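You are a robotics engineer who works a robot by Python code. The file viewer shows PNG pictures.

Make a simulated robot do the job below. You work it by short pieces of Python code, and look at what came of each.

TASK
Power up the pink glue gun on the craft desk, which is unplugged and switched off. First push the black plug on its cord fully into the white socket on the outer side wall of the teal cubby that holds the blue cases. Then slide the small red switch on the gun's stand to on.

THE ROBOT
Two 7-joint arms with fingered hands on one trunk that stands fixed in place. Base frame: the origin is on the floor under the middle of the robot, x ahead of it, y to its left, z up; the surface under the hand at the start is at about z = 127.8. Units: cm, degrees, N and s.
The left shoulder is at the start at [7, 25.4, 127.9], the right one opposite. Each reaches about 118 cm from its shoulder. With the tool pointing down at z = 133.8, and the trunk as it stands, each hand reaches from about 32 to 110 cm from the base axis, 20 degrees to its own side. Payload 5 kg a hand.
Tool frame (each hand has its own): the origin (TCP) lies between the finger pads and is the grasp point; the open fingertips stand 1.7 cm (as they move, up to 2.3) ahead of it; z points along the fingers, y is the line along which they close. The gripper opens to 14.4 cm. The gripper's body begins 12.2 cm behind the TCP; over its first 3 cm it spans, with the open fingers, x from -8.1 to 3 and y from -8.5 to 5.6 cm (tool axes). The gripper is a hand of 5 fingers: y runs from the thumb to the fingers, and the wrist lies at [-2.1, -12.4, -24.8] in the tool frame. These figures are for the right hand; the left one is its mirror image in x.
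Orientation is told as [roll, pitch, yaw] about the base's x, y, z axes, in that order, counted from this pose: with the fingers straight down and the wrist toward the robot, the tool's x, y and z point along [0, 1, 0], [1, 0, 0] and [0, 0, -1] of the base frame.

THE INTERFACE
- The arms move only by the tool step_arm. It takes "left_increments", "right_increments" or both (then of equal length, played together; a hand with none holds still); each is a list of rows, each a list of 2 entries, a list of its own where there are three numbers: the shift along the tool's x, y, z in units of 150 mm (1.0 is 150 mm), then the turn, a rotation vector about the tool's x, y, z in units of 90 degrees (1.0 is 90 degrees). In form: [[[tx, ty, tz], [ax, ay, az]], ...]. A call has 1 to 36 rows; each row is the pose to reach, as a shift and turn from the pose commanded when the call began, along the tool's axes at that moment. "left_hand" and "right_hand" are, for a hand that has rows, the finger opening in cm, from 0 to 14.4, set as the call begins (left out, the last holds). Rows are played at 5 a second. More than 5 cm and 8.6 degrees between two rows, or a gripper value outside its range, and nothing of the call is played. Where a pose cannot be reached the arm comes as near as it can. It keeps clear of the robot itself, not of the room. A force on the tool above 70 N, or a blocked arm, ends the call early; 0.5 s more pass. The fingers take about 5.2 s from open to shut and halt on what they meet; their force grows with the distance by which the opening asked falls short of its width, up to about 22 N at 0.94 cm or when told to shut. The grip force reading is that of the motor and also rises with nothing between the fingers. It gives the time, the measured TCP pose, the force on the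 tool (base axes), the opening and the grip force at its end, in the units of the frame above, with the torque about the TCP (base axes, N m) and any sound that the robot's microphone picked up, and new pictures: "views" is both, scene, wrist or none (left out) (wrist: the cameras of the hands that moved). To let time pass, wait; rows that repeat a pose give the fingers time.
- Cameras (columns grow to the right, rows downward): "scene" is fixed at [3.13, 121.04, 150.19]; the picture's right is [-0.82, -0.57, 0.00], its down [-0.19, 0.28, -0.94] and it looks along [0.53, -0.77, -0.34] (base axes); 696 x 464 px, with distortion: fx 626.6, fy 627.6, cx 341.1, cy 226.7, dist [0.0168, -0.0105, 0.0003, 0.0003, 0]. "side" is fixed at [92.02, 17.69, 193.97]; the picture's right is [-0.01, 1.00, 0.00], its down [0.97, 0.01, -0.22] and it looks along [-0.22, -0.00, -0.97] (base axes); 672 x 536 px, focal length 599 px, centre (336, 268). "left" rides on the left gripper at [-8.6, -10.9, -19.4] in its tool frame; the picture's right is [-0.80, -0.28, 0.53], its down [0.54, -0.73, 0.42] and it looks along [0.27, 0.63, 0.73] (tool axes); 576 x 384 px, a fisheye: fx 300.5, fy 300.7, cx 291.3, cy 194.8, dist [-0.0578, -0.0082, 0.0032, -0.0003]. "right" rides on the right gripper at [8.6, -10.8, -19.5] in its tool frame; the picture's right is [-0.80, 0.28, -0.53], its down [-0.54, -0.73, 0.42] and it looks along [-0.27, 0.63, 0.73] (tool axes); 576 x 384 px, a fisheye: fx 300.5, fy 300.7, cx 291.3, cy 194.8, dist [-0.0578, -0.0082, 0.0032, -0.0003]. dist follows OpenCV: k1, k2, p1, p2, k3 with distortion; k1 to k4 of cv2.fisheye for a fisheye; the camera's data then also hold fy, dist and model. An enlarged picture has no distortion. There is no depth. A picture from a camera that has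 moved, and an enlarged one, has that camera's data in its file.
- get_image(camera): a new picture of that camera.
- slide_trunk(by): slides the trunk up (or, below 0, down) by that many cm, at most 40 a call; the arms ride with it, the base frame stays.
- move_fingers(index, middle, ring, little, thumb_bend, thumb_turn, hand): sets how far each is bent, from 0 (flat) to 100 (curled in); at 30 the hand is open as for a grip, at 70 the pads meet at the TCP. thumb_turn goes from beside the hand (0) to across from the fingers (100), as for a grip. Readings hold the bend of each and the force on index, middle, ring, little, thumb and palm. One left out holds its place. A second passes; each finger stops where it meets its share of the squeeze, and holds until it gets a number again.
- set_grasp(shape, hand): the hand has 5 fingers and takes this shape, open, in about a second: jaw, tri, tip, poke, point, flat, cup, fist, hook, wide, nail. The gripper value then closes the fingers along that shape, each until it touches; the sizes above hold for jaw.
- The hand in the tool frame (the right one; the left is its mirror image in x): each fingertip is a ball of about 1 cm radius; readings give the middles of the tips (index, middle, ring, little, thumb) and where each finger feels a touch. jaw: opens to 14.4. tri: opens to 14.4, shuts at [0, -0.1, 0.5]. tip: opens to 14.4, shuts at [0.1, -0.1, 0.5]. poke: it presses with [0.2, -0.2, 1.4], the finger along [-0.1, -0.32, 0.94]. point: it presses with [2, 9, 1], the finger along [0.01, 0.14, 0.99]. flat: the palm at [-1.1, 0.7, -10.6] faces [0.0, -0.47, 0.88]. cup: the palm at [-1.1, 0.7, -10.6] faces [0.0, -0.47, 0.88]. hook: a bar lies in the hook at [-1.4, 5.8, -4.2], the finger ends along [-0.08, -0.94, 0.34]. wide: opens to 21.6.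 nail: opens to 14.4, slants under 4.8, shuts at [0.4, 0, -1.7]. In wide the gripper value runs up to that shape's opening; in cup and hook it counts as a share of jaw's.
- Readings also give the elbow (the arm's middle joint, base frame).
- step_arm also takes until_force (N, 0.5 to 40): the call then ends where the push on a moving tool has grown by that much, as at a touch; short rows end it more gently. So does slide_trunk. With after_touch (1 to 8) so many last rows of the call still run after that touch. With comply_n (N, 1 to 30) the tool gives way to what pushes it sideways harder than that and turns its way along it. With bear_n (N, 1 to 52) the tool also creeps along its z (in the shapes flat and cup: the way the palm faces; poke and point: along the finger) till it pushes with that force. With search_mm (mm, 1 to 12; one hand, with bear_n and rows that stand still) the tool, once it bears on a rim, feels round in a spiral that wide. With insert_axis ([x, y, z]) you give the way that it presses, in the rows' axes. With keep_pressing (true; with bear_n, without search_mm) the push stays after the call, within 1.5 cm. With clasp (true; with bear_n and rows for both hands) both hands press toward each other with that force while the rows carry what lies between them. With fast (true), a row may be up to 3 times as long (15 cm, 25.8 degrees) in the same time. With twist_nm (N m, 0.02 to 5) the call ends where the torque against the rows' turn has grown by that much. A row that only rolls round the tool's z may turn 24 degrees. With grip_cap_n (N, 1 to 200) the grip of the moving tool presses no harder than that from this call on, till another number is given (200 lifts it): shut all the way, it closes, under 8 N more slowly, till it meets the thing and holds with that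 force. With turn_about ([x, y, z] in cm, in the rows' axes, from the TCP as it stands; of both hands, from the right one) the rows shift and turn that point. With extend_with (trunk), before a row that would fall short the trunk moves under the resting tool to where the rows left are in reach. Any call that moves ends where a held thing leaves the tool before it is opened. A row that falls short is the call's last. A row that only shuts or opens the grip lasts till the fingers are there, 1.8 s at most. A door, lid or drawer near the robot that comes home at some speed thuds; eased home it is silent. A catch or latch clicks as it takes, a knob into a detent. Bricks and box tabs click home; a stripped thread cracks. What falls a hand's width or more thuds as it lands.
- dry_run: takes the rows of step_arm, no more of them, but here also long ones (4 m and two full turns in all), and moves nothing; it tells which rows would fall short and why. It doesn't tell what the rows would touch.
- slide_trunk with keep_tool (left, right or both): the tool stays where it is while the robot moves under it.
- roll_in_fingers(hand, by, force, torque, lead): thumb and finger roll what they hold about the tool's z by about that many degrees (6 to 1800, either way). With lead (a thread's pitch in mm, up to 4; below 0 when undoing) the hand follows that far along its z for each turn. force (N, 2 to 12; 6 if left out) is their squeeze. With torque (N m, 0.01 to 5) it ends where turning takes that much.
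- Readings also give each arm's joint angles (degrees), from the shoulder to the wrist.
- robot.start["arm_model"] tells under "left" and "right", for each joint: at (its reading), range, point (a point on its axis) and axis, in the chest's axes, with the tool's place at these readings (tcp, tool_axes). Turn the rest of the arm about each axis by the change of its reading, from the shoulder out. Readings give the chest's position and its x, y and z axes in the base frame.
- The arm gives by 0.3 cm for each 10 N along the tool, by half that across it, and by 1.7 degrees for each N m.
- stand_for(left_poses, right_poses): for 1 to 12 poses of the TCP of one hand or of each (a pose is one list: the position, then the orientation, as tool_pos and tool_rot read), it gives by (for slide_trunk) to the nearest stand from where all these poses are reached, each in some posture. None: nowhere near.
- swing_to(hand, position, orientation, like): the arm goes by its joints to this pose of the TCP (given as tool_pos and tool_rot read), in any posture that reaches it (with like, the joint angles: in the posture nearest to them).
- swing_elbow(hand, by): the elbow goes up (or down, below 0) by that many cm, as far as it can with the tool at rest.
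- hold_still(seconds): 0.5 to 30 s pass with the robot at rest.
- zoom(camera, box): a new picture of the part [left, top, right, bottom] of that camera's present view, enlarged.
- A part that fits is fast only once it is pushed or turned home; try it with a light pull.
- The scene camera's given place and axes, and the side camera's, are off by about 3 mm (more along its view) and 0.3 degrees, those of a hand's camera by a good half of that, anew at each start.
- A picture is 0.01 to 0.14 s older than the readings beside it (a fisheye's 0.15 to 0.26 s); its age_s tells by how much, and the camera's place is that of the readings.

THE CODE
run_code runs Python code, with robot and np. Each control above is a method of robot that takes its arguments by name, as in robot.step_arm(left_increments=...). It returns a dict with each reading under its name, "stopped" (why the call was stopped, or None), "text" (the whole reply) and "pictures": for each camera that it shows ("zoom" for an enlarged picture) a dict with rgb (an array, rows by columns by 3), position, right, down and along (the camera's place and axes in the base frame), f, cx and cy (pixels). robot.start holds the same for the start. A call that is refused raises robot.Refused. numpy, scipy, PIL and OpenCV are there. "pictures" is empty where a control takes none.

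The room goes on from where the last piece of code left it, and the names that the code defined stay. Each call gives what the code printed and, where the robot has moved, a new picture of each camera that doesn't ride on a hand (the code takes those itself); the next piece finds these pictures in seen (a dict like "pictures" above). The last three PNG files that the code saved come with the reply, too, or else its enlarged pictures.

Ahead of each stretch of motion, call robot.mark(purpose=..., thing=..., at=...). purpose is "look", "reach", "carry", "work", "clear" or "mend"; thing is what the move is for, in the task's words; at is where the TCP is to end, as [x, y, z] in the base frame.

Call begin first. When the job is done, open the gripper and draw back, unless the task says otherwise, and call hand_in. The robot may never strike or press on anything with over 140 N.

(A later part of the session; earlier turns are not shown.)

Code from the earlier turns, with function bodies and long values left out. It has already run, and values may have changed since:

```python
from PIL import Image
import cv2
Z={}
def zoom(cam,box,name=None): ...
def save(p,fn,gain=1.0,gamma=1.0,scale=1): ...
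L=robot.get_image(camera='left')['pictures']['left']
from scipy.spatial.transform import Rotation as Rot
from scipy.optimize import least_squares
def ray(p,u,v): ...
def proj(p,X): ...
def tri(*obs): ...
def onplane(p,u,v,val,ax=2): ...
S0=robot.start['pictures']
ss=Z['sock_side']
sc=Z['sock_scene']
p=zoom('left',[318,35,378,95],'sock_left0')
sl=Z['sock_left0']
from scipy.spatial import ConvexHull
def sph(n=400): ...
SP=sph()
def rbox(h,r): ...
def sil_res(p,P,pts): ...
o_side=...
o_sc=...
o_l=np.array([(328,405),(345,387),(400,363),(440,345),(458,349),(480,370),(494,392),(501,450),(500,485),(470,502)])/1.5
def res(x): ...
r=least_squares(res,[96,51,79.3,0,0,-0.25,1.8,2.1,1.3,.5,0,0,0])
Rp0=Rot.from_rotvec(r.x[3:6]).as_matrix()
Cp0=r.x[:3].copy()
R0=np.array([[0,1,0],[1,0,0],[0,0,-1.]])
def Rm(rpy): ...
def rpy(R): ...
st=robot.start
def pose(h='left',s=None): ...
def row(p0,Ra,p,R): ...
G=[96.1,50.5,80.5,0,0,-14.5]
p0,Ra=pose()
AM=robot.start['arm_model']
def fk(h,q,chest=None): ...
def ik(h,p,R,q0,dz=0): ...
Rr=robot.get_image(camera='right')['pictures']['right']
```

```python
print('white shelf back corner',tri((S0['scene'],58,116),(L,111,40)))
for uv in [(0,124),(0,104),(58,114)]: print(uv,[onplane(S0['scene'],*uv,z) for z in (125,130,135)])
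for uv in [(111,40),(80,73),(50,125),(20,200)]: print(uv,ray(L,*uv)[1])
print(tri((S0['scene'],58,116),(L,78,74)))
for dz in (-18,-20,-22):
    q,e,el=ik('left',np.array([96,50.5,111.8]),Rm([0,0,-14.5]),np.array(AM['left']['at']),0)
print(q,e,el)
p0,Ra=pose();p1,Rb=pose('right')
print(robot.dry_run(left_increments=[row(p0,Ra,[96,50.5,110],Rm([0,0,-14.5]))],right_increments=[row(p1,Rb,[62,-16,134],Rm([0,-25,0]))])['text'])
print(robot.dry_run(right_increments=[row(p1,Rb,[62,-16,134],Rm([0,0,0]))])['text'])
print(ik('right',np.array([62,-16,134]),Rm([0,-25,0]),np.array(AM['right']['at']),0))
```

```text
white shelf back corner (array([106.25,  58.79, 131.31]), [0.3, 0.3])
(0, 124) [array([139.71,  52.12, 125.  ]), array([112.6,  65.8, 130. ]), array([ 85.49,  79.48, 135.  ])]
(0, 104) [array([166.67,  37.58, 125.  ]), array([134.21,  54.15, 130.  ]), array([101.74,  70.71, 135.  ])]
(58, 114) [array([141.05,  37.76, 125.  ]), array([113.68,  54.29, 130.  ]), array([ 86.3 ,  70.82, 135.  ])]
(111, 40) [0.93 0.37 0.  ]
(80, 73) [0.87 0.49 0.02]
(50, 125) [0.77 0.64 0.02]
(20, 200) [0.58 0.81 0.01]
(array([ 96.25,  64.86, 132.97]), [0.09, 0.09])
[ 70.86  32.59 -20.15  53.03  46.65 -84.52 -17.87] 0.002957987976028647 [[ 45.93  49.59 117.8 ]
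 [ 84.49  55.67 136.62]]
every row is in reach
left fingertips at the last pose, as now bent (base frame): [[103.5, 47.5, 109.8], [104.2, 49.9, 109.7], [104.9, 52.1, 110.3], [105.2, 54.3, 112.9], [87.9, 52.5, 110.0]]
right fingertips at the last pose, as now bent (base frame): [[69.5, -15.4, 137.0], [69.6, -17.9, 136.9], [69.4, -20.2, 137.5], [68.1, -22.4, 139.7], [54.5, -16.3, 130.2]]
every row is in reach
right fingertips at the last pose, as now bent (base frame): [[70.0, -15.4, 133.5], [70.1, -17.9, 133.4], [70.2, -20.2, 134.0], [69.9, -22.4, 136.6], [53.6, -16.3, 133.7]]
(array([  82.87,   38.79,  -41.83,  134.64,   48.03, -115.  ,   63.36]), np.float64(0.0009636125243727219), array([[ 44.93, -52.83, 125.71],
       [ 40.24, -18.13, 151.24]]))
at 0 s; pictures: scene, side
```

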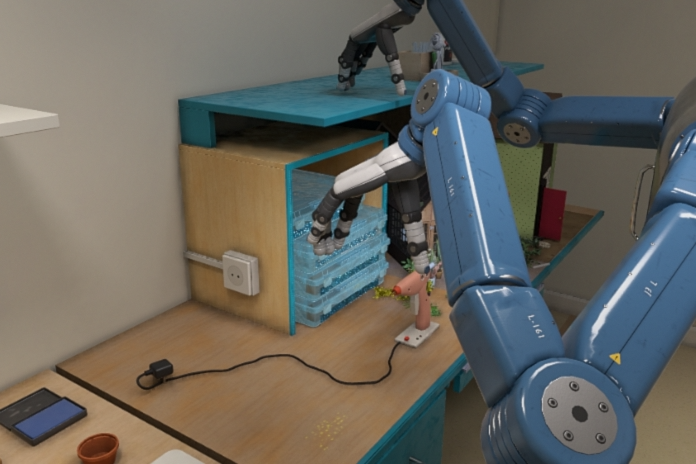

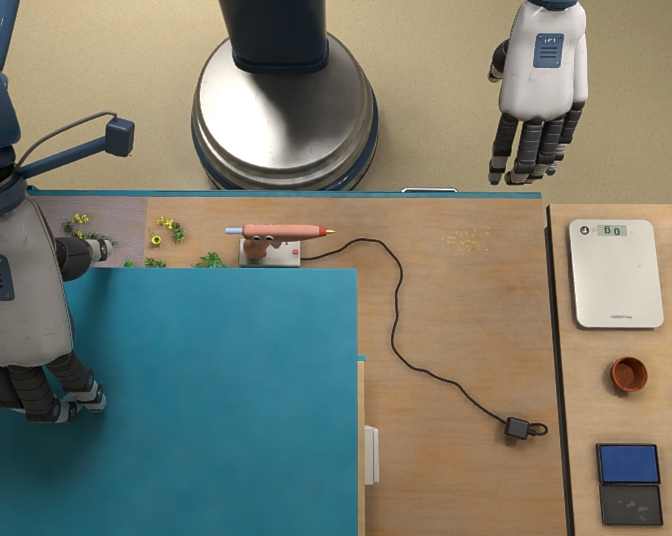

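```python
from scipy.spatial.transform import Slerp
from scipy.interpolate import CubicSpline, BPoly
def ease(t): return 0.5*t+0.5*(3*t*t-2*t**3)
def path(h,p,R,n=None,via=(),step=3.5,astep=6.5,base=None):
    p0,Ra=base or pose(h)
    C=np.array([p0,*via,p],float);B=BPoly(C[:,None,:],[0,1])
    tt=np.linspace(0,1,200);P=B(tt);s=np.r_[0,np.cumsum(np.linalg.norm(np.diff(P,axis=0),axis=1))]
    rv=Rot.from_matrix(Ra.T@R).as_rotvec(degrees=True)
    n=n or int(max(1,np.ceil(1.25*s[-1]/step),np.ceil(1.25*np.linalg.norm(rv)/astep)))
    out=[]
    for i in range(1,n+1):
        e=ease(i/n);t=np.interp(e*s[-1],s,tt) if s[-1]>1e-6 else e
        out.append(row(p0,Ra,B(t),Ra@Rot.from_rotvec(rv*e,degrees=True).as_matrix()))
    return out
def show(r,h='left'):
    print('t',r['t'],'stopped',r['stopped'])
    for k in r:
        if k.startswith(h+'_') or not(k.startswith('left_') or k.startswith('right_') or k in('text','pictures','t','stopped','chest axes')): print('  ',k,r[k])
def do(r,h='left'):
    global st
    st={**st,**r};show(r,h);return r
robot.mark(purpose='reach',thing='black plug',at=[96.1,50.5,80.5])
st={**st,**robot.set_grasp(shape='tri',hand='left')}
print(st['left_fingertips'],st['left_bend'])
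n=13
r=do(robot.step_arm(left_increments=path('left',[92,49.5,110.5],Rm([0,0,-14.5]),n=n),left_hand=7.0,
   right_increments=path('right',[60,-11,134],Rm([0,-10,0]),n=n,via=[[80,-8.5,135]])))
print(r['right_tool_pos'],r['right_tool_rot'],r['right_elbow'],r['right_ft_force'])
if r['stopped'] is None and r['right_tool_pos'][0]<62:
    r=do(robot.slide_trunk(by=-20))
    print(r['right_tool_pos'],r['right_elbow'],r['right_ft_force'])
L1=robot.get_image(camera='left')['pictures']['left']; save(L1,'c.png',1,1,2)
```

```text
[[-1.19, 8.09, 0.54], [1.19, 8.25, 0.64], [3.54, -0.98, -7.49], [5.22, -1.31, -8.05], [-0.02, -8.33, 0.32]] [31.0, 30.0, 94.0, 93.0, 31.0, 97.0]
t 4.8 stopped None
   left_tool_pos [91.87, 49.21, 110.83]
   left_tool_rot [0.3, 0.2, -14.7]
   left_ft_force [0.7, 0.2, 0.7]
   left_wrist_torque [-0.01, 0.0, 0.0]
   left_finger_gap 6.96
   left_finger_force 0.1
   left_shape tri
   left_bend [50.0, 51.0, 95.0, 96.0, 51.0, 100.0]
   left_finger forces [0.1, 0.0, 0.1, 0.1, 0.1, 0.1]
   left_fingertips [[-1.21, 4.46, 0.55], [1.27, 4.48, 0.48], [3.5, -1.0, -7.8], [5.23, -1.13, -8.73], [0.0, -4.56, 0.38]]
   left_joint angles [65.6, 40.9, -27.1, 68.0, 55.8, -84.6, -8.7]
   left_elbow [41.3, 55.18, 115.77]
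   left joints allow a turn about the tool's z of [50.0, -130.0]
   right joints allow a turn about the tool's z of [130.0, -230.0]
   trunk travel left (down, up) [-37.6, 56.4]
   chest position [0.71, 0.18, 128.03]
[59.95, -11.32, 133.87] [0.0, -10.3, -0.1] [44.24, -52.35, 136.94] [0.1, -0.2, 0.4]
t 7.7 stopped None
   left_tool_pos [91.84, 49.28, 90.88]
   left_tool_rot [0.3, 0.2, -14.7]
   left_ft_force [0.1, -0.7, -0.7]
   left_wrist_torque [0.03, -0.02, 0.0]
   left_finger_gap 6.96
   left_finger_force 0.1
   left_shape tri
   left_bend [50.0, 51.0, 95.0, 96.0, 51.0, 100.0]
   left_finger forces [0.0, 0.0, 0.0, 0.0, 0.0, 0.0]
   left_fingertips [[-1.21, 4.46, 0.55], [1.27, 4.48, 0.48], [3.5, -1.0, -7.8], [5.23, -1.13, -8.73], [0.0, -4.56, 0.38]]
   left_joint angles [65.9, 40.7, -27.1, 67.7, 55.7, -84.6, -8.8]
   left_elbow [41.52, 54.65, 95.71]
   trunk travel left (down, up) [-17.6, 76.4]
   chest position [0.58, 0.1, 107.8]
[59.99, -11.38, 113.94] [44.17, -52.22, 117.44] [-0.1, 0.5, 1.1]
at 8 s; pictures: scene, side, c.png
```

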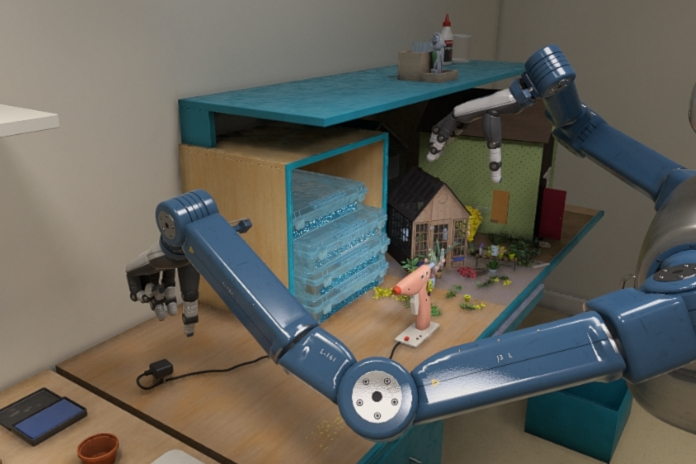

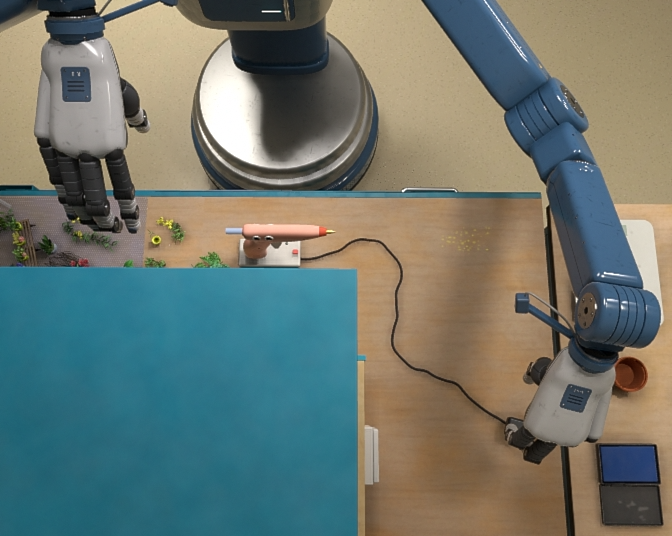

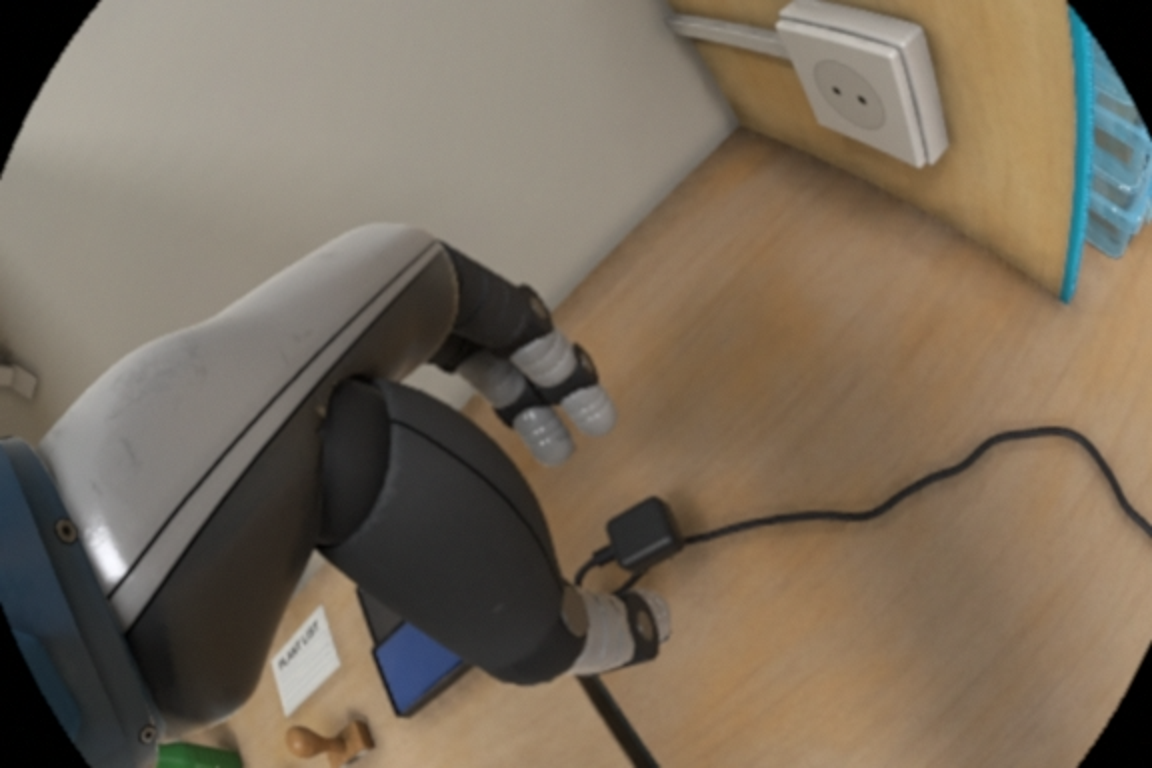

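```python
p=zoom('left',[282,232,362,312],'plug_left1'); save(p,'a.png',1.3,0.7,1.5)
p=zoom('left',[384,0,480,96],'sock_left1'); save(p,'b.png',1,1,1.5)
p=zoom('left',[240,160,360,340],'fing_left1'); 
def draw(p,pts,fn,gain=1.2,gamma=0.8,scale=1.5,hulls=(),col=(255,0,0)):
    a=(np.clip(p['rgb']/255*gain,0,1)**gamma*255).astype(np.uint8)
    a=cv2.resize(a,None,fx=scale,fy=scale,interpolation=cv2.INTER_CUBIC)
    if len(pts):
        for u,v in proj(p,pts)*scale: cv2.circle(a,(int(round(u)),int(round(v))),3,col,-1)
    for H in hulls:
        q=proj(p,H)*scale;q=q[ConvexHull(q).vertices]
        cv2.polylines(a,[np.round(q).astype(np.int32)],True,(0,255,0),1)
    Image.fromarray(a).save(fn)
p0,Ra=pose();tips=np.array(st['left_fingertips'])@Ra.T+p0
draw(p,tips,'c.png',hulls=[t+SP for t in tips[[0,1,4]]])
print({a:b for a,b in L1.items() if a!='rgb'}, Ra.T@(L1['position']-p0))
```

```text
{'position': array([ 79.1 ,  43.51, 110.37]), 'right': array([-0.48, -0.69, -0.54]), 'down': array([-0.56,  0.71, -0.42]), 'along': array([ 0.67,  0.1 , -0.73]), 'f': 300.5, 'cx': 291.3, 'cy': 194.8, 'fy': 300.7, 'dist': array([-0.06, -0.01,  0.  , -0.  ]), 'model': 'fisheye', 'age_s': 0.198} [ -8.71 -10.93 -19.5 ]
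at 8 s; pictures: a.png, b.png, c.png
```

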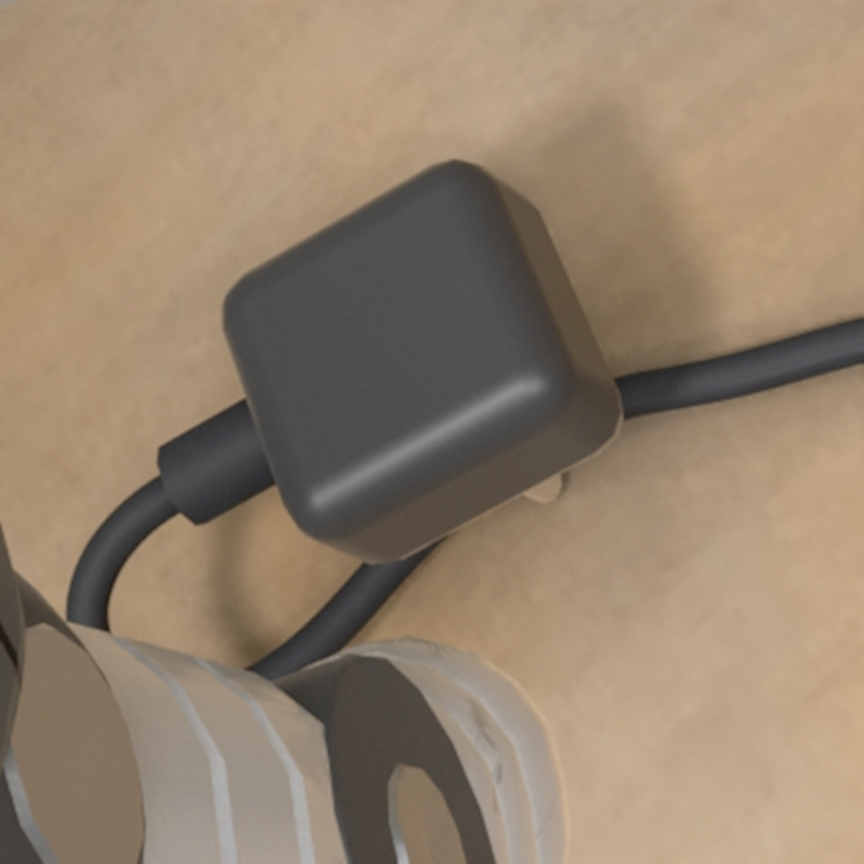

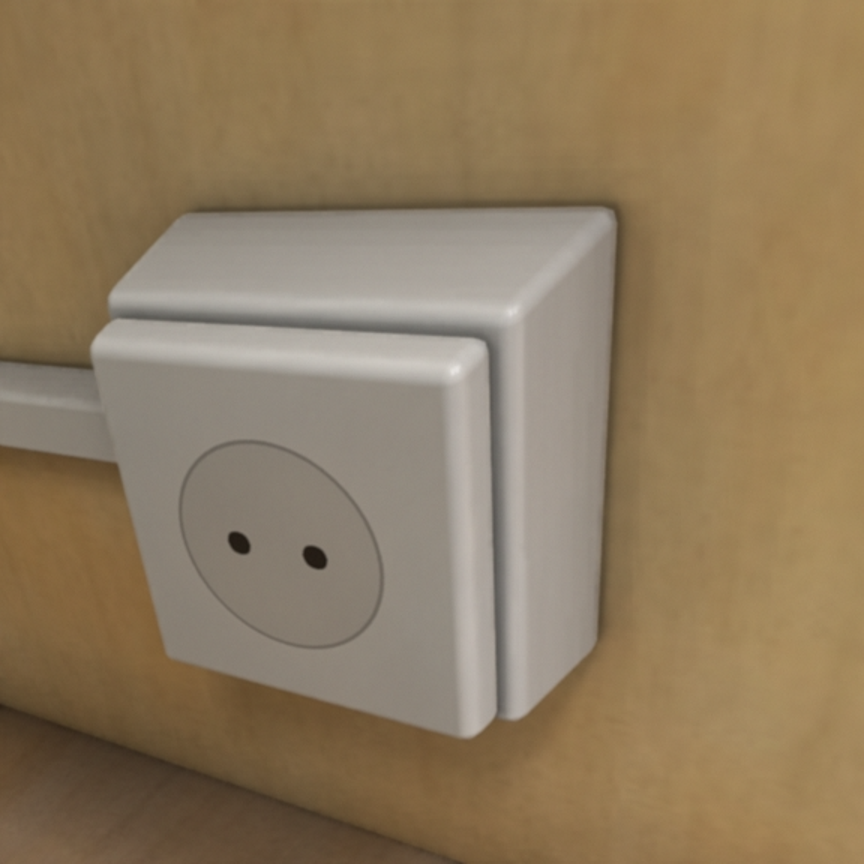

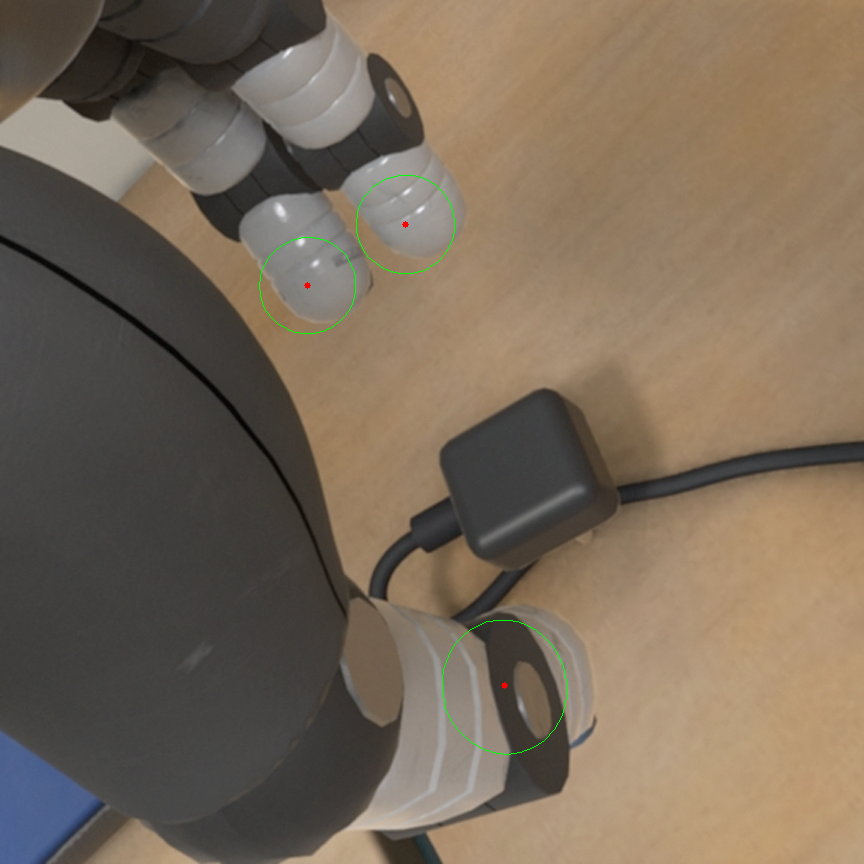

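```python
CAM={'plug_side2':('side',0),'plug_scene2':('scene',0),'sock_scene':('scene',0),'sock_side':('side',0),'gun_side':('side',0),'stand_scene':('scene',0),
 'stand_left':('left',0),'plug_left0':('left',0),'sock_left0':('left',0),'plug_left1':('left',1),'sock_left1':('left',1),'fing_left1':('left',1)}
POSES=[pose('left',robot.start),pose()]
def blob(name,u,v,rad=14):
    g=Z[name]['rgb'].astype(float).mean(2);u0,v0=int(u),int(v)
    w=g[v0-rad:v0+rad+1,u0-rad:u0+rad+1];bg=np.median(np.r_[w[0],w[-1],w[:,0],w[:,-1]])
    m=np.clip((bg-w)/(bg-w.min())*2-0.5,0,1);yy,xx=np.mgrid[-rad:rad+1,-rad:rad+1]
    return (u0+.5+(m*xx).sum()/m.sum(),v0+.5+(m*yy).sum()/m.sum())
HO=[('sock_scene',blob('sock_scene',298,261),blob('sock_scene',337,273)),
    ('sock_left0',blob('sock_left0',333/1.5,505/1.5,11),blob('sock_left0',368/1.5,543/1.5,11)),
    ('sock_left1',blob('sock_left1',239/1.5,543/1.5),blob('sock_left1',315/1.5,557/1.5))]
print(HO)
o_l1=np.array([(223,320),(228,293),(245,274),(330,224),(430,167),(452,159),(475,164),(535,205),(560,258),(620,395),(624,415),(617,437),(600,453),(500,506),(405,557),(385,564),(365,561),(305,533),(290,513),(250,402)])/1.5
PL=[('plug_side2',o_side),('plug_scene2',o_sc),('plug_left0',o_l),('plug_left1',o_l1)]
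SO=[('sock_side',np.array([(537,160),(539,400),(542,660),(515,684),(530,142)])/1.5),
    ('sock_scene',np.array([(231.5,142),(238,240),(244,335),(250,345),(330,371),(405,397),(330,154),(415,200),(423,380)])),
    ('sock_left0',np.array([(202,292),(270,427),(347,574),(420,657),(503,745),(530,733),(222,268)])/1.5),
    ('sock_left1',np.array([(91,350),(128,500),(165,650),(175,660),(300,694),(460,737),(496,710),(492,500),(300,328),(105,328)])/1.5)]
PT={'green':[('stand_scene',491,444),('gun_side',517,390),('stand_left',294,538)],
    'red':[('stand_scene',527,412),('stand_left',342,512)],
    'sw':[('stand_scene',369,431),('gun_side',584,452),('stand_left',196,526)]}
def corr(p,cam,k,E,Rt=None):
    q=dict(p)
    if cam=='left':
        if Rt is None: Rt=POSES[k][1]
        e=E['left'];n=E['pose'][k] if k is not None else np.zeros(6)
        dt=Rt@e[:3]+n[:3];dr=Rt@e[3:]+n[3:]
    else: dt,dr=E[cam][:3],E[cam][3:]
    Q=Rot.from_rotvec(dr,degrees=True).as_matrix()
    q['position']=p['position']+dt
    for a in('right','down','along'): q[a]=Q@p[a]
    return q
def unpack(x):
    E={'scene':x[0:6],'side':x[6:12],'left':x[12:18],'plug':x[18:28],'sock':x[28:37],'green':x[37:40],'red':x[40:43],'sw':x[43:46],'pose':x[46:].reshape(-1,6)}
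    return E
TIP1=np.array(st['left_fingertips'])@POSES[1][1].T+POSES[1][0]
def resid(x,wt=0):
    E=unpack(x);C={n:corr(Z[n],*CAM[n],E) for n in CAM};o=[]
    o+=[E['scene']/.25,E['side']/.25,E['left']/.15,(E['pose']/np.array([.04]*3+[.06]*3)).ravel()]
    e=E['plug'];P=rbox(e[6:9],e[9])@Rot.from_rotvec(e[3:6],degrees=True).as_matrix().T+e[:3]
    for n,pts in PL:o.append(sil_res(C[n],P,pts)/1.5)
    e=E['sock'];Rs=Rot.from_rotvec(e[3:6],degrees=True).as_matrix();o.append(e[3:6]/.5)
    H=np.array([[.95,0,0],[-.95,0,0]])@Rs.T+e[:3]
    for n,a,b in HO:o.append((proj(C[n],H)-np.array([a,b])).ravel()/.7)
    P=(rbox([e[6],e[7],e[6]],e[8])-[0,e[7]+.04,0])@Rs.T+e[:3]
    for n,pts in SO:o.append(sil_res(C[n],P,pts)/1.5)
    for k,ob in PT.items():
        for n,u,v in ob:o.append((proj(C[n],E[k])[0]-np.array([u,v])/1.5)/1.2)
    if wt: o.append((proj(C['fing_left1'],TIP1[[0,1]])-np.array([(417,212),(323,275)])/1.5).ravel()*wt)
    return np.concatenate(o)
x0=np.r_[np.zeros(18),96.1,51,79.5,1,0,-14.5,1.8,2,1.2,.6,100.2,24.4,89.2,0,0,0,4.2,.45,.3,60,7.5,77.5,60,6,77.5,62,9.2,78,np.zeros(12)]
for wt in (0,.3):
    rb=least_squares(resid,x0,args=(wt,));E=unpack(rb.x)
    print(wt,rb.cost*2,len(rb.fun));sd=unpack(np.sqrt(np.diag(np.linalg.inv(rb.jac.T@rb.jac))))
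    for k in E:print(k,E[k],'+-',sd[k].ravel()[:6])
```

```text
[('sock_scene', (np.float64(298.163250962309), np.float64(261.2078390415008)), (np.float64(337.0238623350009), np.float64(273.7862515821831))), ('sock_left0', (np.float64(219.58145745273436), np.float64(339.80345030964315)), (np.float64(245.6272662355695), np.float64(363.00632760741064))), ('sock_left1', (np.float64(159.4948810599217), np.float64(362.02187379016647)), (np.float64(210.0273071547721), np.float64(371.69277760245257)))]
0 36.68959100867147 165
scene [-0.1   0.06 -0.08 -0.08  0.12 -0.04] +- [0.21 0.2  0.21 0.11 0.11 0.09]
side [ 0.03 -0.04 -0.1  -0.14  0.09  0.06] +- [0.21 0.19 0.16 0.1  0.12 0.1 ]
left [ 0.03  0.05 -0.07  0.08  0.13 -0.06] +- [0.13 0.13 0.13 0.1  0.11 0.09]
plug [ 95.9   50.8   79.25   1.44   0.19 -14.7    1.79   1.97   1.2    0.6 ] +- [0.15 0.14 0.16 0.5  0.65 0.29]
sock [99.78 24.36 89.14  0.15  0.1   0.15  4.22  0.46  0.42] +- [0.15 0.14 0.16 0.22 0.27 0.2 ]
green [60.21  7.24 77.33] +- [0.15 0.15 0.19]
red [60.18  5.78 77.37] +- [0.16 0.17 0.21]
sw [61.99  9.04 77.88] +- [0.15 0.15 0.19]
pose [[-0.01  0.01 -0.01  0.03  0.04  0.  ]
 [ 0.01 -0.01  0.02 -0.02 -0.02  0.  ]] +- [0.04 0.04 0.04 0.05 0.05 0.05]
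0.3 40.44589401046586 169
scene [-0.19  0.19 -0.02 -0.03  0.12 -0.02] +- [0.2  0.19 0.2  0.1  0.1  0.09]
side [ 0.03  0.04 -0.12 -0.07  0.1   0.1 ] +- [0.21 0.19 0.14 0.1  0.12 0.1 ]
left [ 0.18 -0.03 -0.06  0.09  0.18 -0.09] +- [0.09 0.1  0.11 0.09 0.1  0.09]
plug [ 95.84  51.02  79.25   1.49   0.21 -14.67   1.79   1.97   1.2    0.6 ] +- [0.11 0.08 0.13 0.5  0.65 0.29]
sock [99.75 24.57 89.11  0.21  0.09  0.17  4.22  0.46  0.41] +- [0.12 0.07 0.13 0.22 0.27 0.2 ]
green [60.17  7.43 77.28] +- [0.11 0.11 0.18]
red [60.14  5.97 77.32] +- [0.12 0.14 0.2 ]
sw [61.95  9.23 77.83] +- [0.11 0.11 0.18]
pose [[ 0.    0.01 -0.01  0.03  0.03  0.  ]
 [-0.    0.01  0.02 -0.01 -0.01  0.01]] +- [0.04 0.04 0.04 0.05 0.05 0.05]
at 8 s; pictures: none, as the robot has not moved
```

```python
Gp=np.array([95.87,50.95,80.0]);GR=Rot.from_rotvec([1.0,0,-14.7],degrees=True).as_matrix()@R0
print(rpy(GR))
robot.mark(purpose='reach',thing='black plug',at=list(map(float,Gp)))
r=do(robot.step_arm(left_increments=path('left',Gp,GR,n=9,via=[[95.9,50.95,88.5],[95.87,50.95,85]]),left_hand=5.6))
p=zoom('left',[240,190,360,310],'g0'); save(p,'a.png',1.2,0.8,1.5)
p=zoom('scene',[120,335,210,395],'g0s'); save(p,'b.png',1.3,0.7,1.5)
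```

```text
[  0.99   0.13 -14.7 ]
t 10.1 stopped None
   left_tool_pos [95.83, 50.9, 80.02]
   left_tool_rot [0.7, -0.1, -14.6]
   left_ft_force [0.1, 0.1, -0.3]
   left_wrist_torque [-0.01, 0.02, -0.01]
   left_finger_gap 5.75
   left_finger_force 0.1
   left_shape tri
   left_bend [54.0, 54.0, 95.0, 96.0, 54.0, 100.0]
   left_finger forces [0.0, 0.0, 0.0, 0.0, 0.0, 0.1]
   left_fingertips [[-1.23, 3.81, 0.5], [1.19, 3.81, 0.49], [3.49, -1.0, -7.91], [5.23, -1.13, -8.73], [0.09, -4.05, 0.31]]
   left_joint angles [62.3, 37.1, -27.5, 56.8, 53.8, -74.0, -15.9]
   left_elbow [42.43, 52.39, 92.7]
   left joints allow a turn about the tool's z of [30.0, -110.0]
   trunk travel left (down, up) [-17.6, 76.4]
   chest position [0.63, 0.1, 107.79]
at 10 s; pictures: scene, side, a.png, b.png
```

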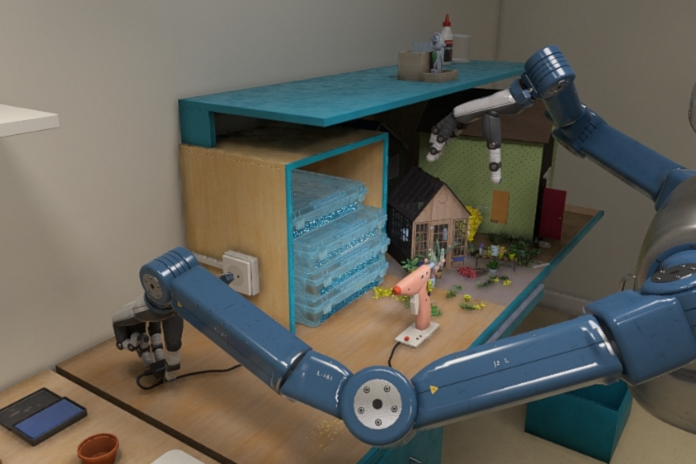

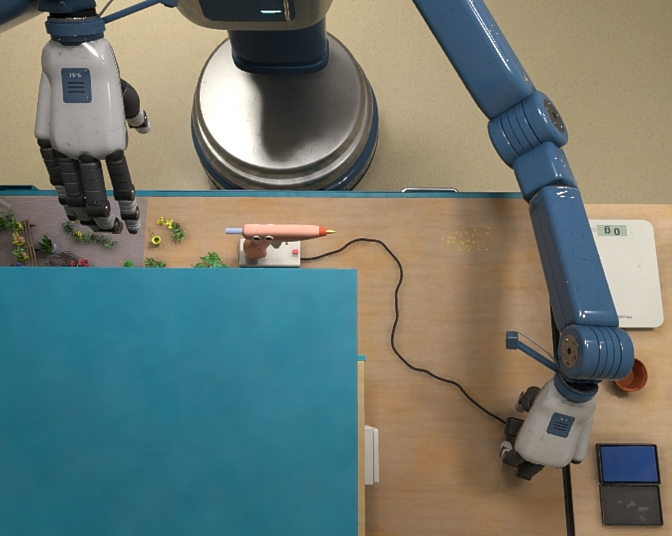

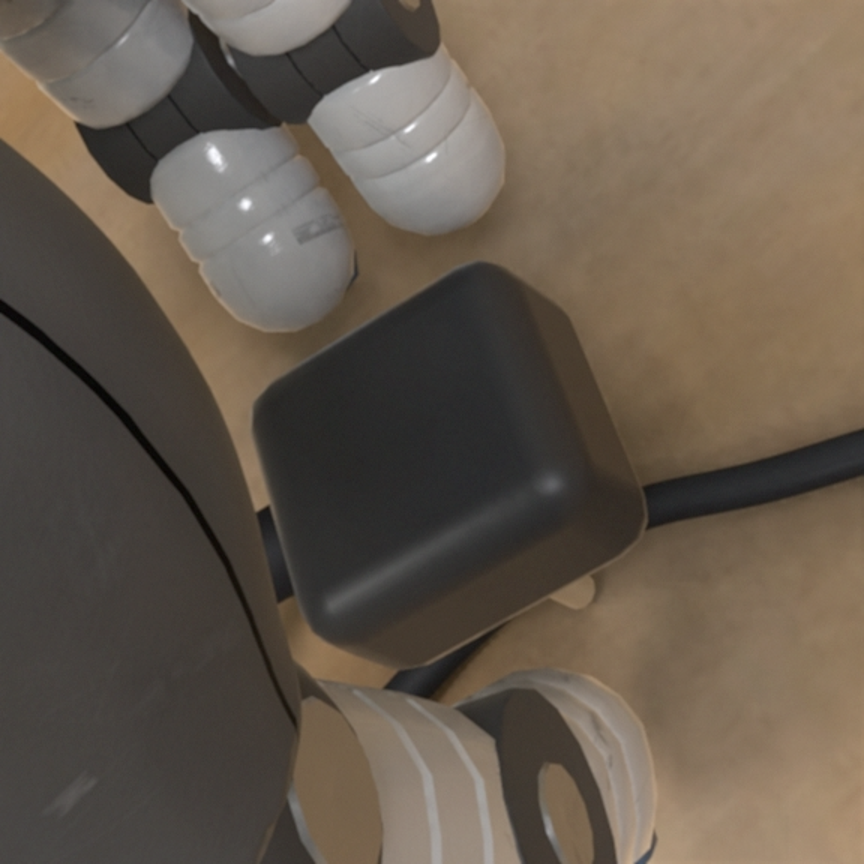

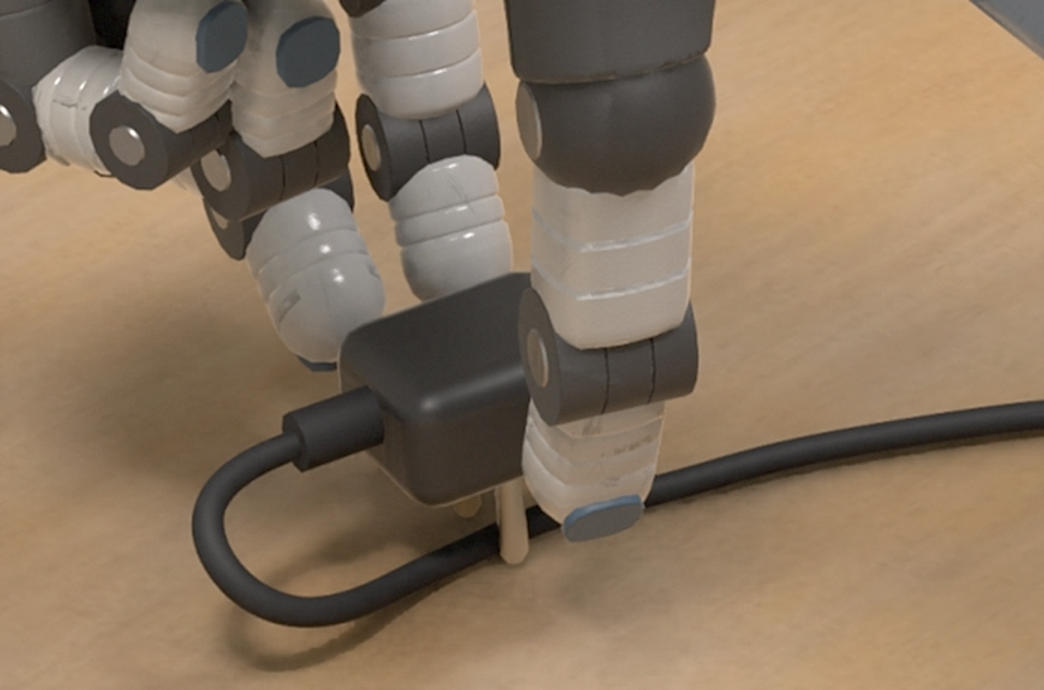

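```python
POSES.append(pose());CAM['g0']=('left',2);CAM['g0s']=('scene',0)
o_g0=np.array([(252,425),(256,402),(272,383),(360,327),(455,269),(477,262),(500,266),(560,307),(575,333),(642,495),(647,520),(640,540),(622,556),(520,612),(432,662),(410,669),(385,665),(320,636),(303,610),(272,505)])/1.5
PL.append(('g0',o_g0))
x0=np.r_[rb.x,np.zeros(6)]
rb=least_squares(resid,x0,args=(.3,));E=unpack(rb.x)
for k in E:print(k,E[k])
p0,Ra=pose();e=E['plug'];print('plug in tool',Ra.T@(e[:3]-p0))
P=rbox(e[6:9],e[9])@Rot.from_rotvec(e[3:6],degrees=True).as_matrix().T+e[:3]
tips=np.array(st['left_fingertips'])@Ra.T+p0
draw(corr(Z['g0'],'left',2,E),tips,'a.png',hulls=[P]+[t+SP for t in tips[[0,1,4]]])
draw(corr(Z['g0s'],'scene',0,E),tips,'b.png',hulls=[P]+[t+SP for t in tips])
p=zoom('side',[480,390,570,480],'g0t');draw(corr(p,'side',0,E),tips,'c.png',hulls=[P]+[t+SP for t in tips[[0,1,4]]])
```

```text
scene [-0.23  0.34 -0.03 -0.03  0.11 -0.04]
side [ 0.05  0.   -0.06 -0.06  0.08  0.09]
left [ 0.14 -0.06 -0.02  0.06  0.22 -0.11]
plug [ 95.93  51.05  79.16   1.39  -0.09 -14.76   1.79   1.97   1.19   0.59]
sock [99.82 24.56 89.04  0.22  0.06  0.18  4.23  0.46  0.42]
green [60.2   7.4  77.17]
red [60.17  5.93 77.21]
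sw [61.99  9.2  77.73]
pose [[ 0.    0.   -0.02  0.03  0.03 -0.01]
 [ 0.05  0.02 -0.    0.01 -0.05  0.02]
 [-0.05 -0.01  0.02 -0.    0.03  0.01]]
plug in tool [0.16 0.05 0.87]
at 10 s; pictures: a.png, b.png, c.png
```

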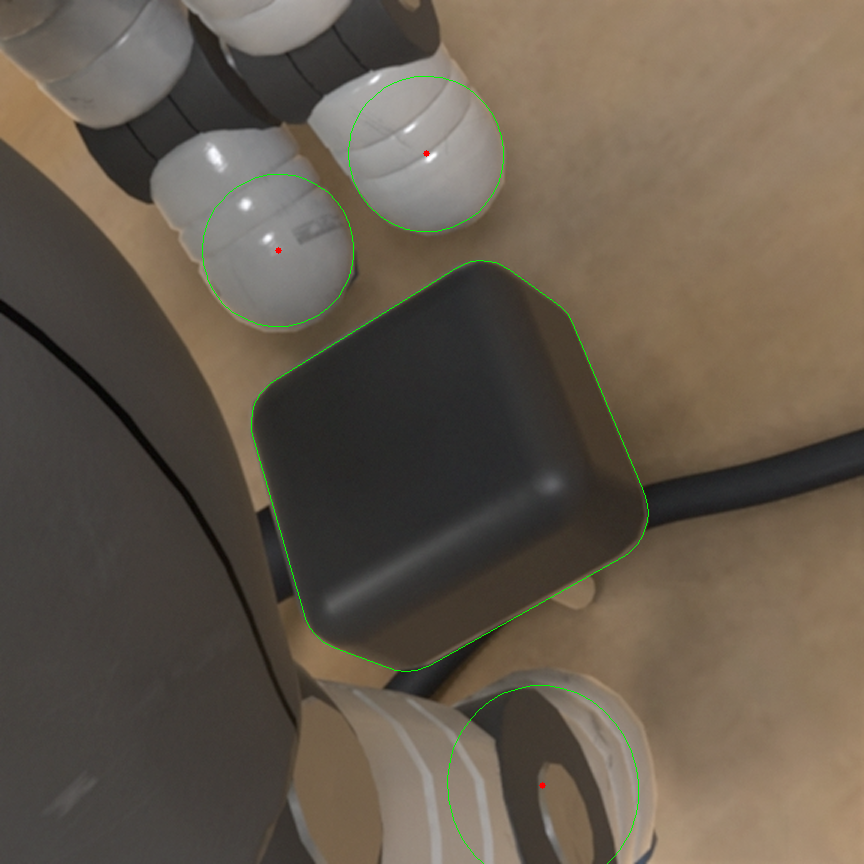

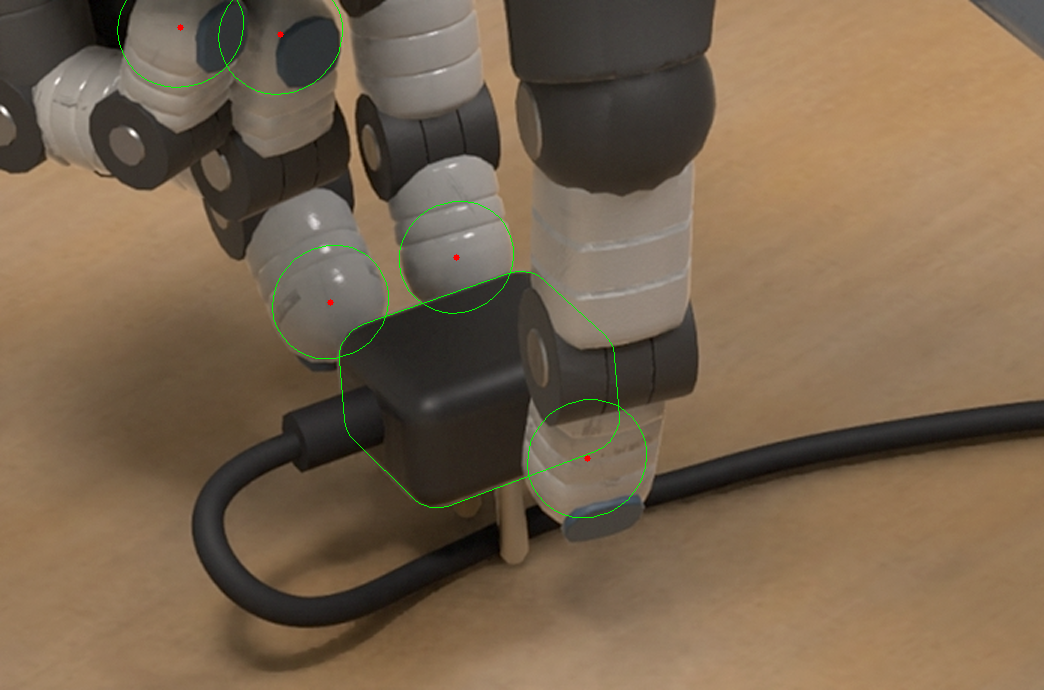

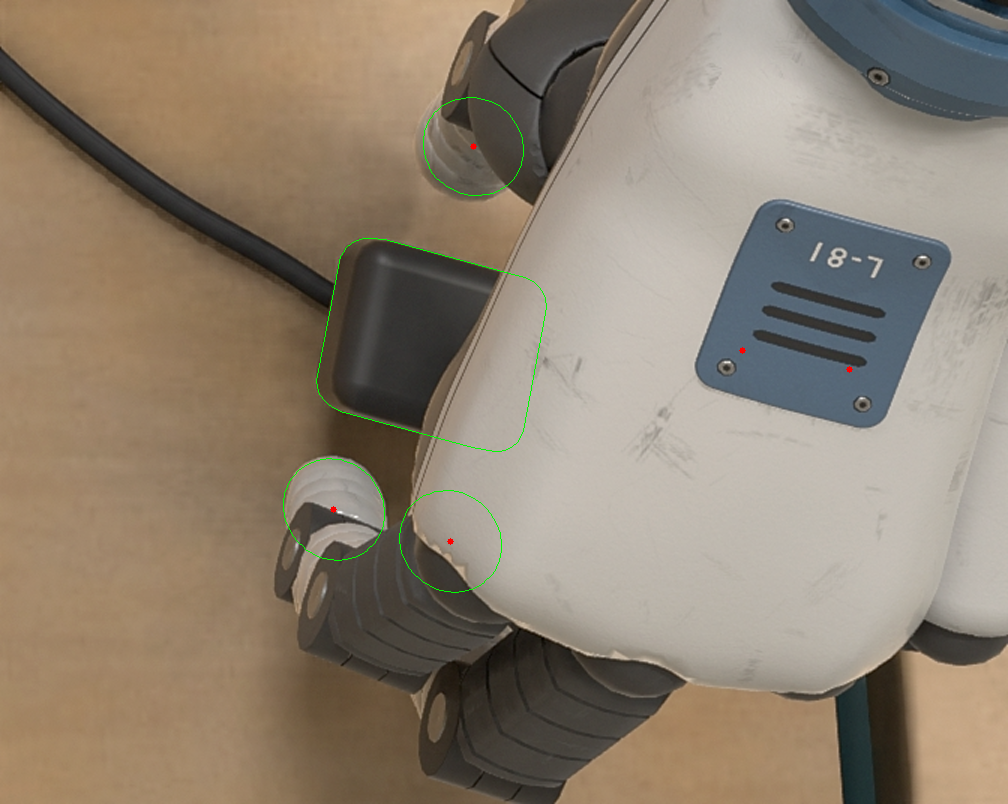

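```python
d=[0.15/15,0.05/15,0.12/15]
r=do(robot.step_arm(left_increments=[[d,[0,0,0]]]*5,left_hand=2.0))
p=zoom('left',[240,190,360,310],'g1'); save(p,'a.png',1.2,0.8,1.5)
p=zoom('scene',[120,335,210,395],'g1s'); save(p,'b.png',1.3,0.7,1.5)
```

```text
t 11.6 stopped None
   left_tool_pos [96.04, 51.08, 79.92]
   left_tool_rot [0.7, -0.1, -14.6]
   left_ft_force [0.5, 0.0, 0.1]
   left_mean force [-0.02, 0.05, 0.32]
   left_wrist_torque [-0.01, -0.03, -0.01]
   left_finger_gap 3.36
   left_finger_force 22.0
   left_shape tri
   left_bend [62.0, 62.0, 99.0, 100.0, 60.0, 100.0]
   left_finger forces [10.0, 9.3, 0.1, 0.1, 19.4, 0.0]
   left_fingertips [[-1.18, 2.51, 0.45], [1.32, 2.44, 0.43], [3.55, -0.99, -8.56], [5.1, -1.04, -9.55], [-0.07, -2.71, 0.37]]
   left_touch [[-1.12, 1.82, 0.43], [1.27, 1.75, 0.53], None, None, [0.03, -1.78, 0.3]]
   left_joint angles [62.4, 37.0, -27.5, 56.4, 53.8, -73.8, -16.1]
   left_elbow [42.43, 51.73, 92.63]
   left joints allow a turn about the tool's z of [30.0, -110.0]
   trunk travel left (down, up) [-17.6, 76.4]
   chest position [0.63, 0.11, 107.79]
at 12 s; pictures: scene, side, a.png, b.png
```

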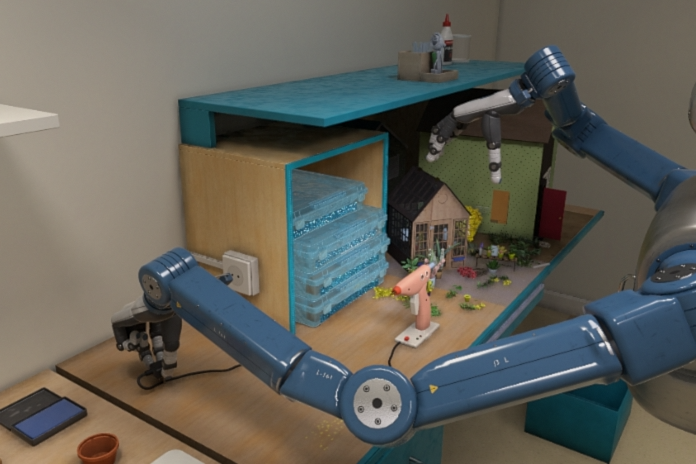

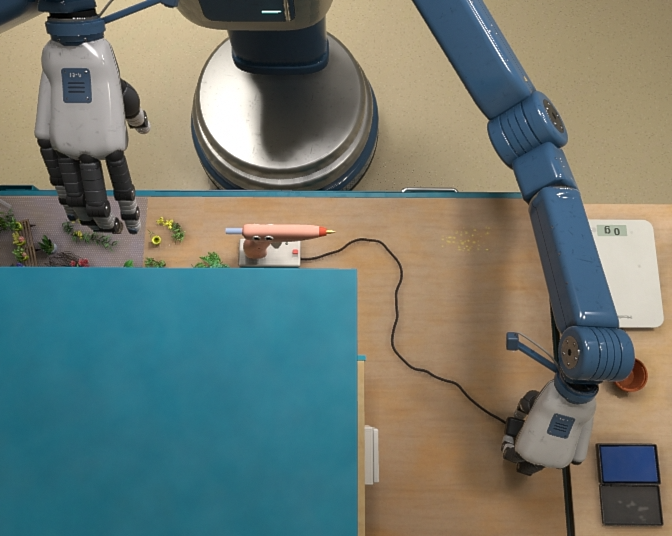

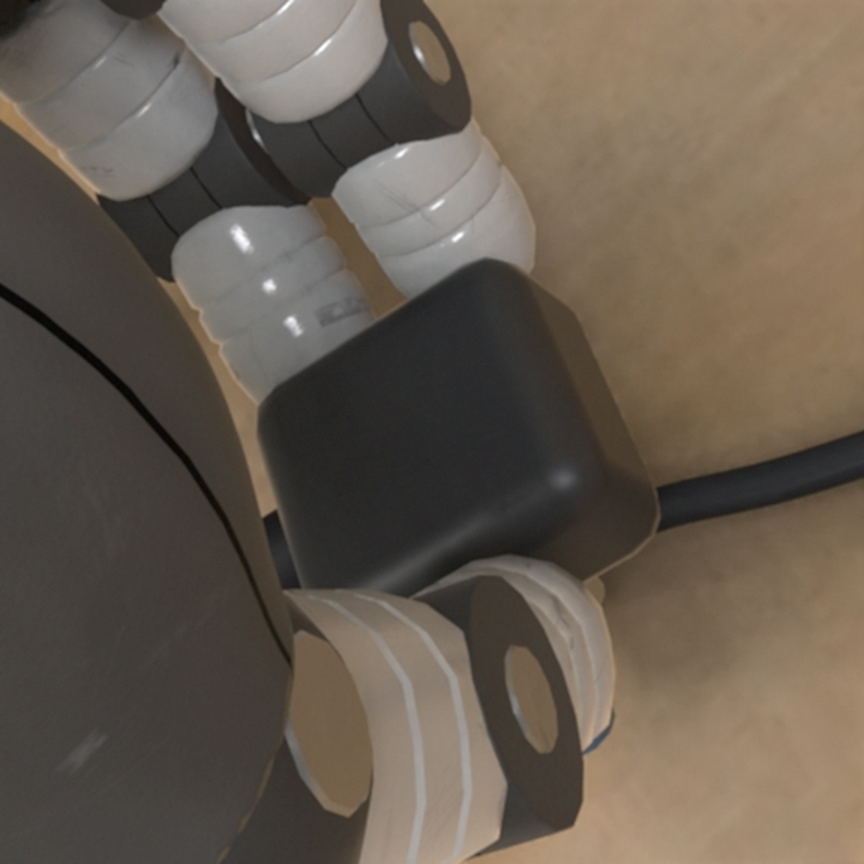

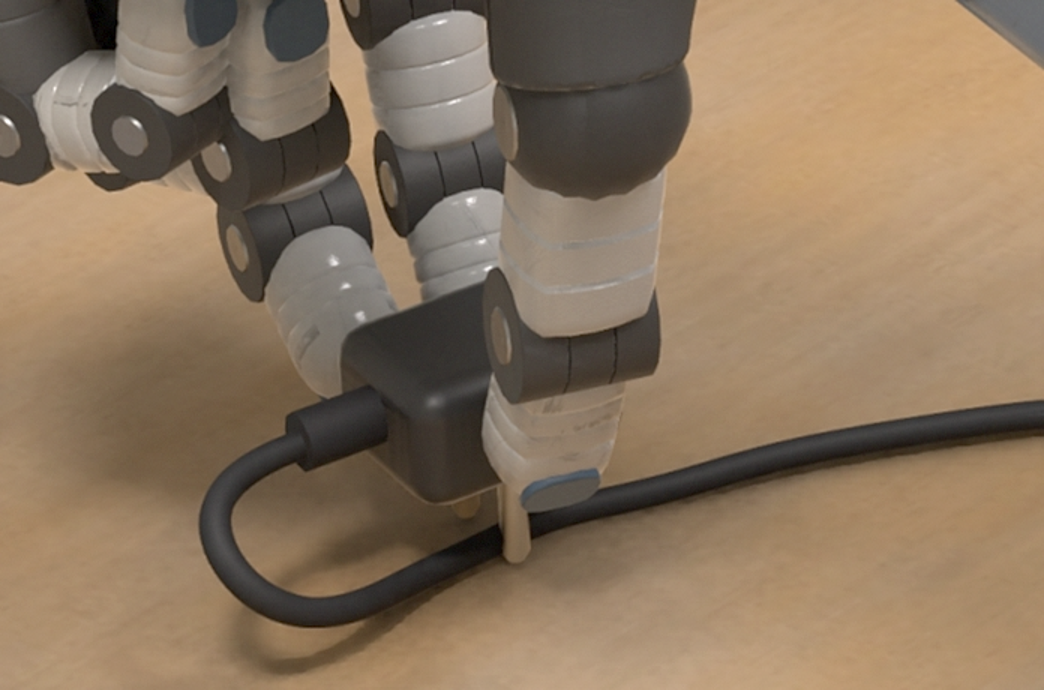

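```python
Pp=np.array([99.8,32.0,89.2]);PR=Rm([-90,0,0])
rows=path('left',Pp,PR,via=[[96,51.5,95],[99,42,92]])
print(len(rows),robot.dry_run(left_increments=rows)['text'])
def sim(rows,h='left',dz=-20):
    p0,Ra=pose(h);q=np.array(st[h+'_joint angles'])
    for t,a in rows:
        p=p0+Ra@np.array(t)*15;R=Ra@Rot.from_rotvec(np.array(a)*90,degrees=True).as_matrix()
        q,e,el=ik(h,p,R,q,dz);print(p,rpy(R).round(0),q.round(0),round(e,1),el.ravel().round(0))
sim(rows)
```

```text
18 every row is in reach
left fingertips at the last pose, as now bent (base frame): [[102.4, 31.4, 90.3], [102.4, 31.5, 87.8], [98.9, 40.6, 85.6], [98.9, 41.5, 84.0], [97.2, 31.6, 89.1]]
[96.04 51.09 80.82] [ -2.  -0. -14.] [ 64.  36. -27.  52.  56. -74. -17.] 0.0 [ 43.  52.  94.  85.  57. 105.]
[96.05 51.07 81.95] [ -6.  -1. -14.] [ 65.  36. -25.  50.  58. -75. -18.] 0.0 [ 44.  52.  94.  85.  59. 106.]
[96.09 50.99 83.28] [-10.  -1. -13.] [ 67.  35. -24.  47.  60. -76. -18.] 0.0 [ 44.  51.  95.  85.  60. 107.]
[96.16 50.79 84.76] [-15.  -2. -12.] [ 69.  35. -22.  43.  62. -78. -18.] 0.0 [ 45.  51.  97.  85.  62. 108.]
[96.28 50.41 86.36] [-20.  -2. -11.] [ 71.  34. -20.  39.  65. -79. -18.] 0.0 [ 45.  51.  98.  85.  63. 108.]
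[96.48 49.76 87.98] [-26.  -3. -11.] [ 73.  33. -18.  35.  67. -80. -18.] 0.0 [ 46.  50.  99.  86.  65. 109.]
[96.77 48.72 89.47] [-32.  -3.  -9.] [ 75.  32. -17.  30.  69. -81. -17.] 0.0 [ 47.  49. 101.  86.  66. 109.]
[97.16 47.25 90.61] [-38.  -3.  -8.] [ 77.  31. -15.  26.  71. -81. -16.] 0.0 [ 47.  49. 102.  86.  66. 108.]
[97.6  45.49 91.26] [-45.  -3.  -7.] [ 77.  30. -12.  23.  73. -81. -15.] 0.0 [ 48.  48. 102.  87.  66. 107.]
[98.02 43.62 91.48] [-51.  -3.  -6.] [ 76.  29. -10.  22.  76. -81. -13.] 0.0 [ 48.  47. 101.  87.  66. 105.]
[98.41 41.75 91.42] [-57.  -3.  -5.] [ 75.  28.  -8.  21.  79. -80. -11.] 0.0 [ 48.  47. 100.  87.  65. 102.]
[98.75 39.95 91.18] [-63.  -3.  -4.] [ 73.  27.  -5.  22.  81. -79.  -8.] 0.0 [ 48.  46.  99.  88.  64. 100.]
[99.04 38.25 90.84] [-69.  -2.  -3.] [ 70.  26.  -2.  23.  84. -78.  -6.] 0.0 [48. 46. 97. 88. 63. 97.]
[99.28 36.66 90.47] [-74.  -2.  -2.] [ 68.  24.  -0.  25.  86. -77.  -4.] 0.0 [48. 45. 95. 88. 62. 95.]
[99.47 35.22 90.09] [-79.  -1.  -1.] [ 65.  23.   2.  26.  88. -76.  -2.] 0.0 [48. 44. 93. 88. 60. 92.]
[99.62 33.95 89.74] [-83.  -1.  -1.] [ 63.  22.   4.  28.  90. -75.  -0.] 0.0 [47. 43. 92. 88. 59. 90.]
[99.73 32.86 89.44] [-87.  -0.  -0.] [ 62.  21.   6.  29.  92. -74.   1.] 0.0 [47. 42. 90. 87. 58. 88.]
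[99.8 32.  89.2] [-90.   0.   0.] [ 60.  20.   7.  30.  93. -73.   2.] 0.0 [47. 42. 89. 87. 57. 87.]
at 12 s; pictures: scene, side
```

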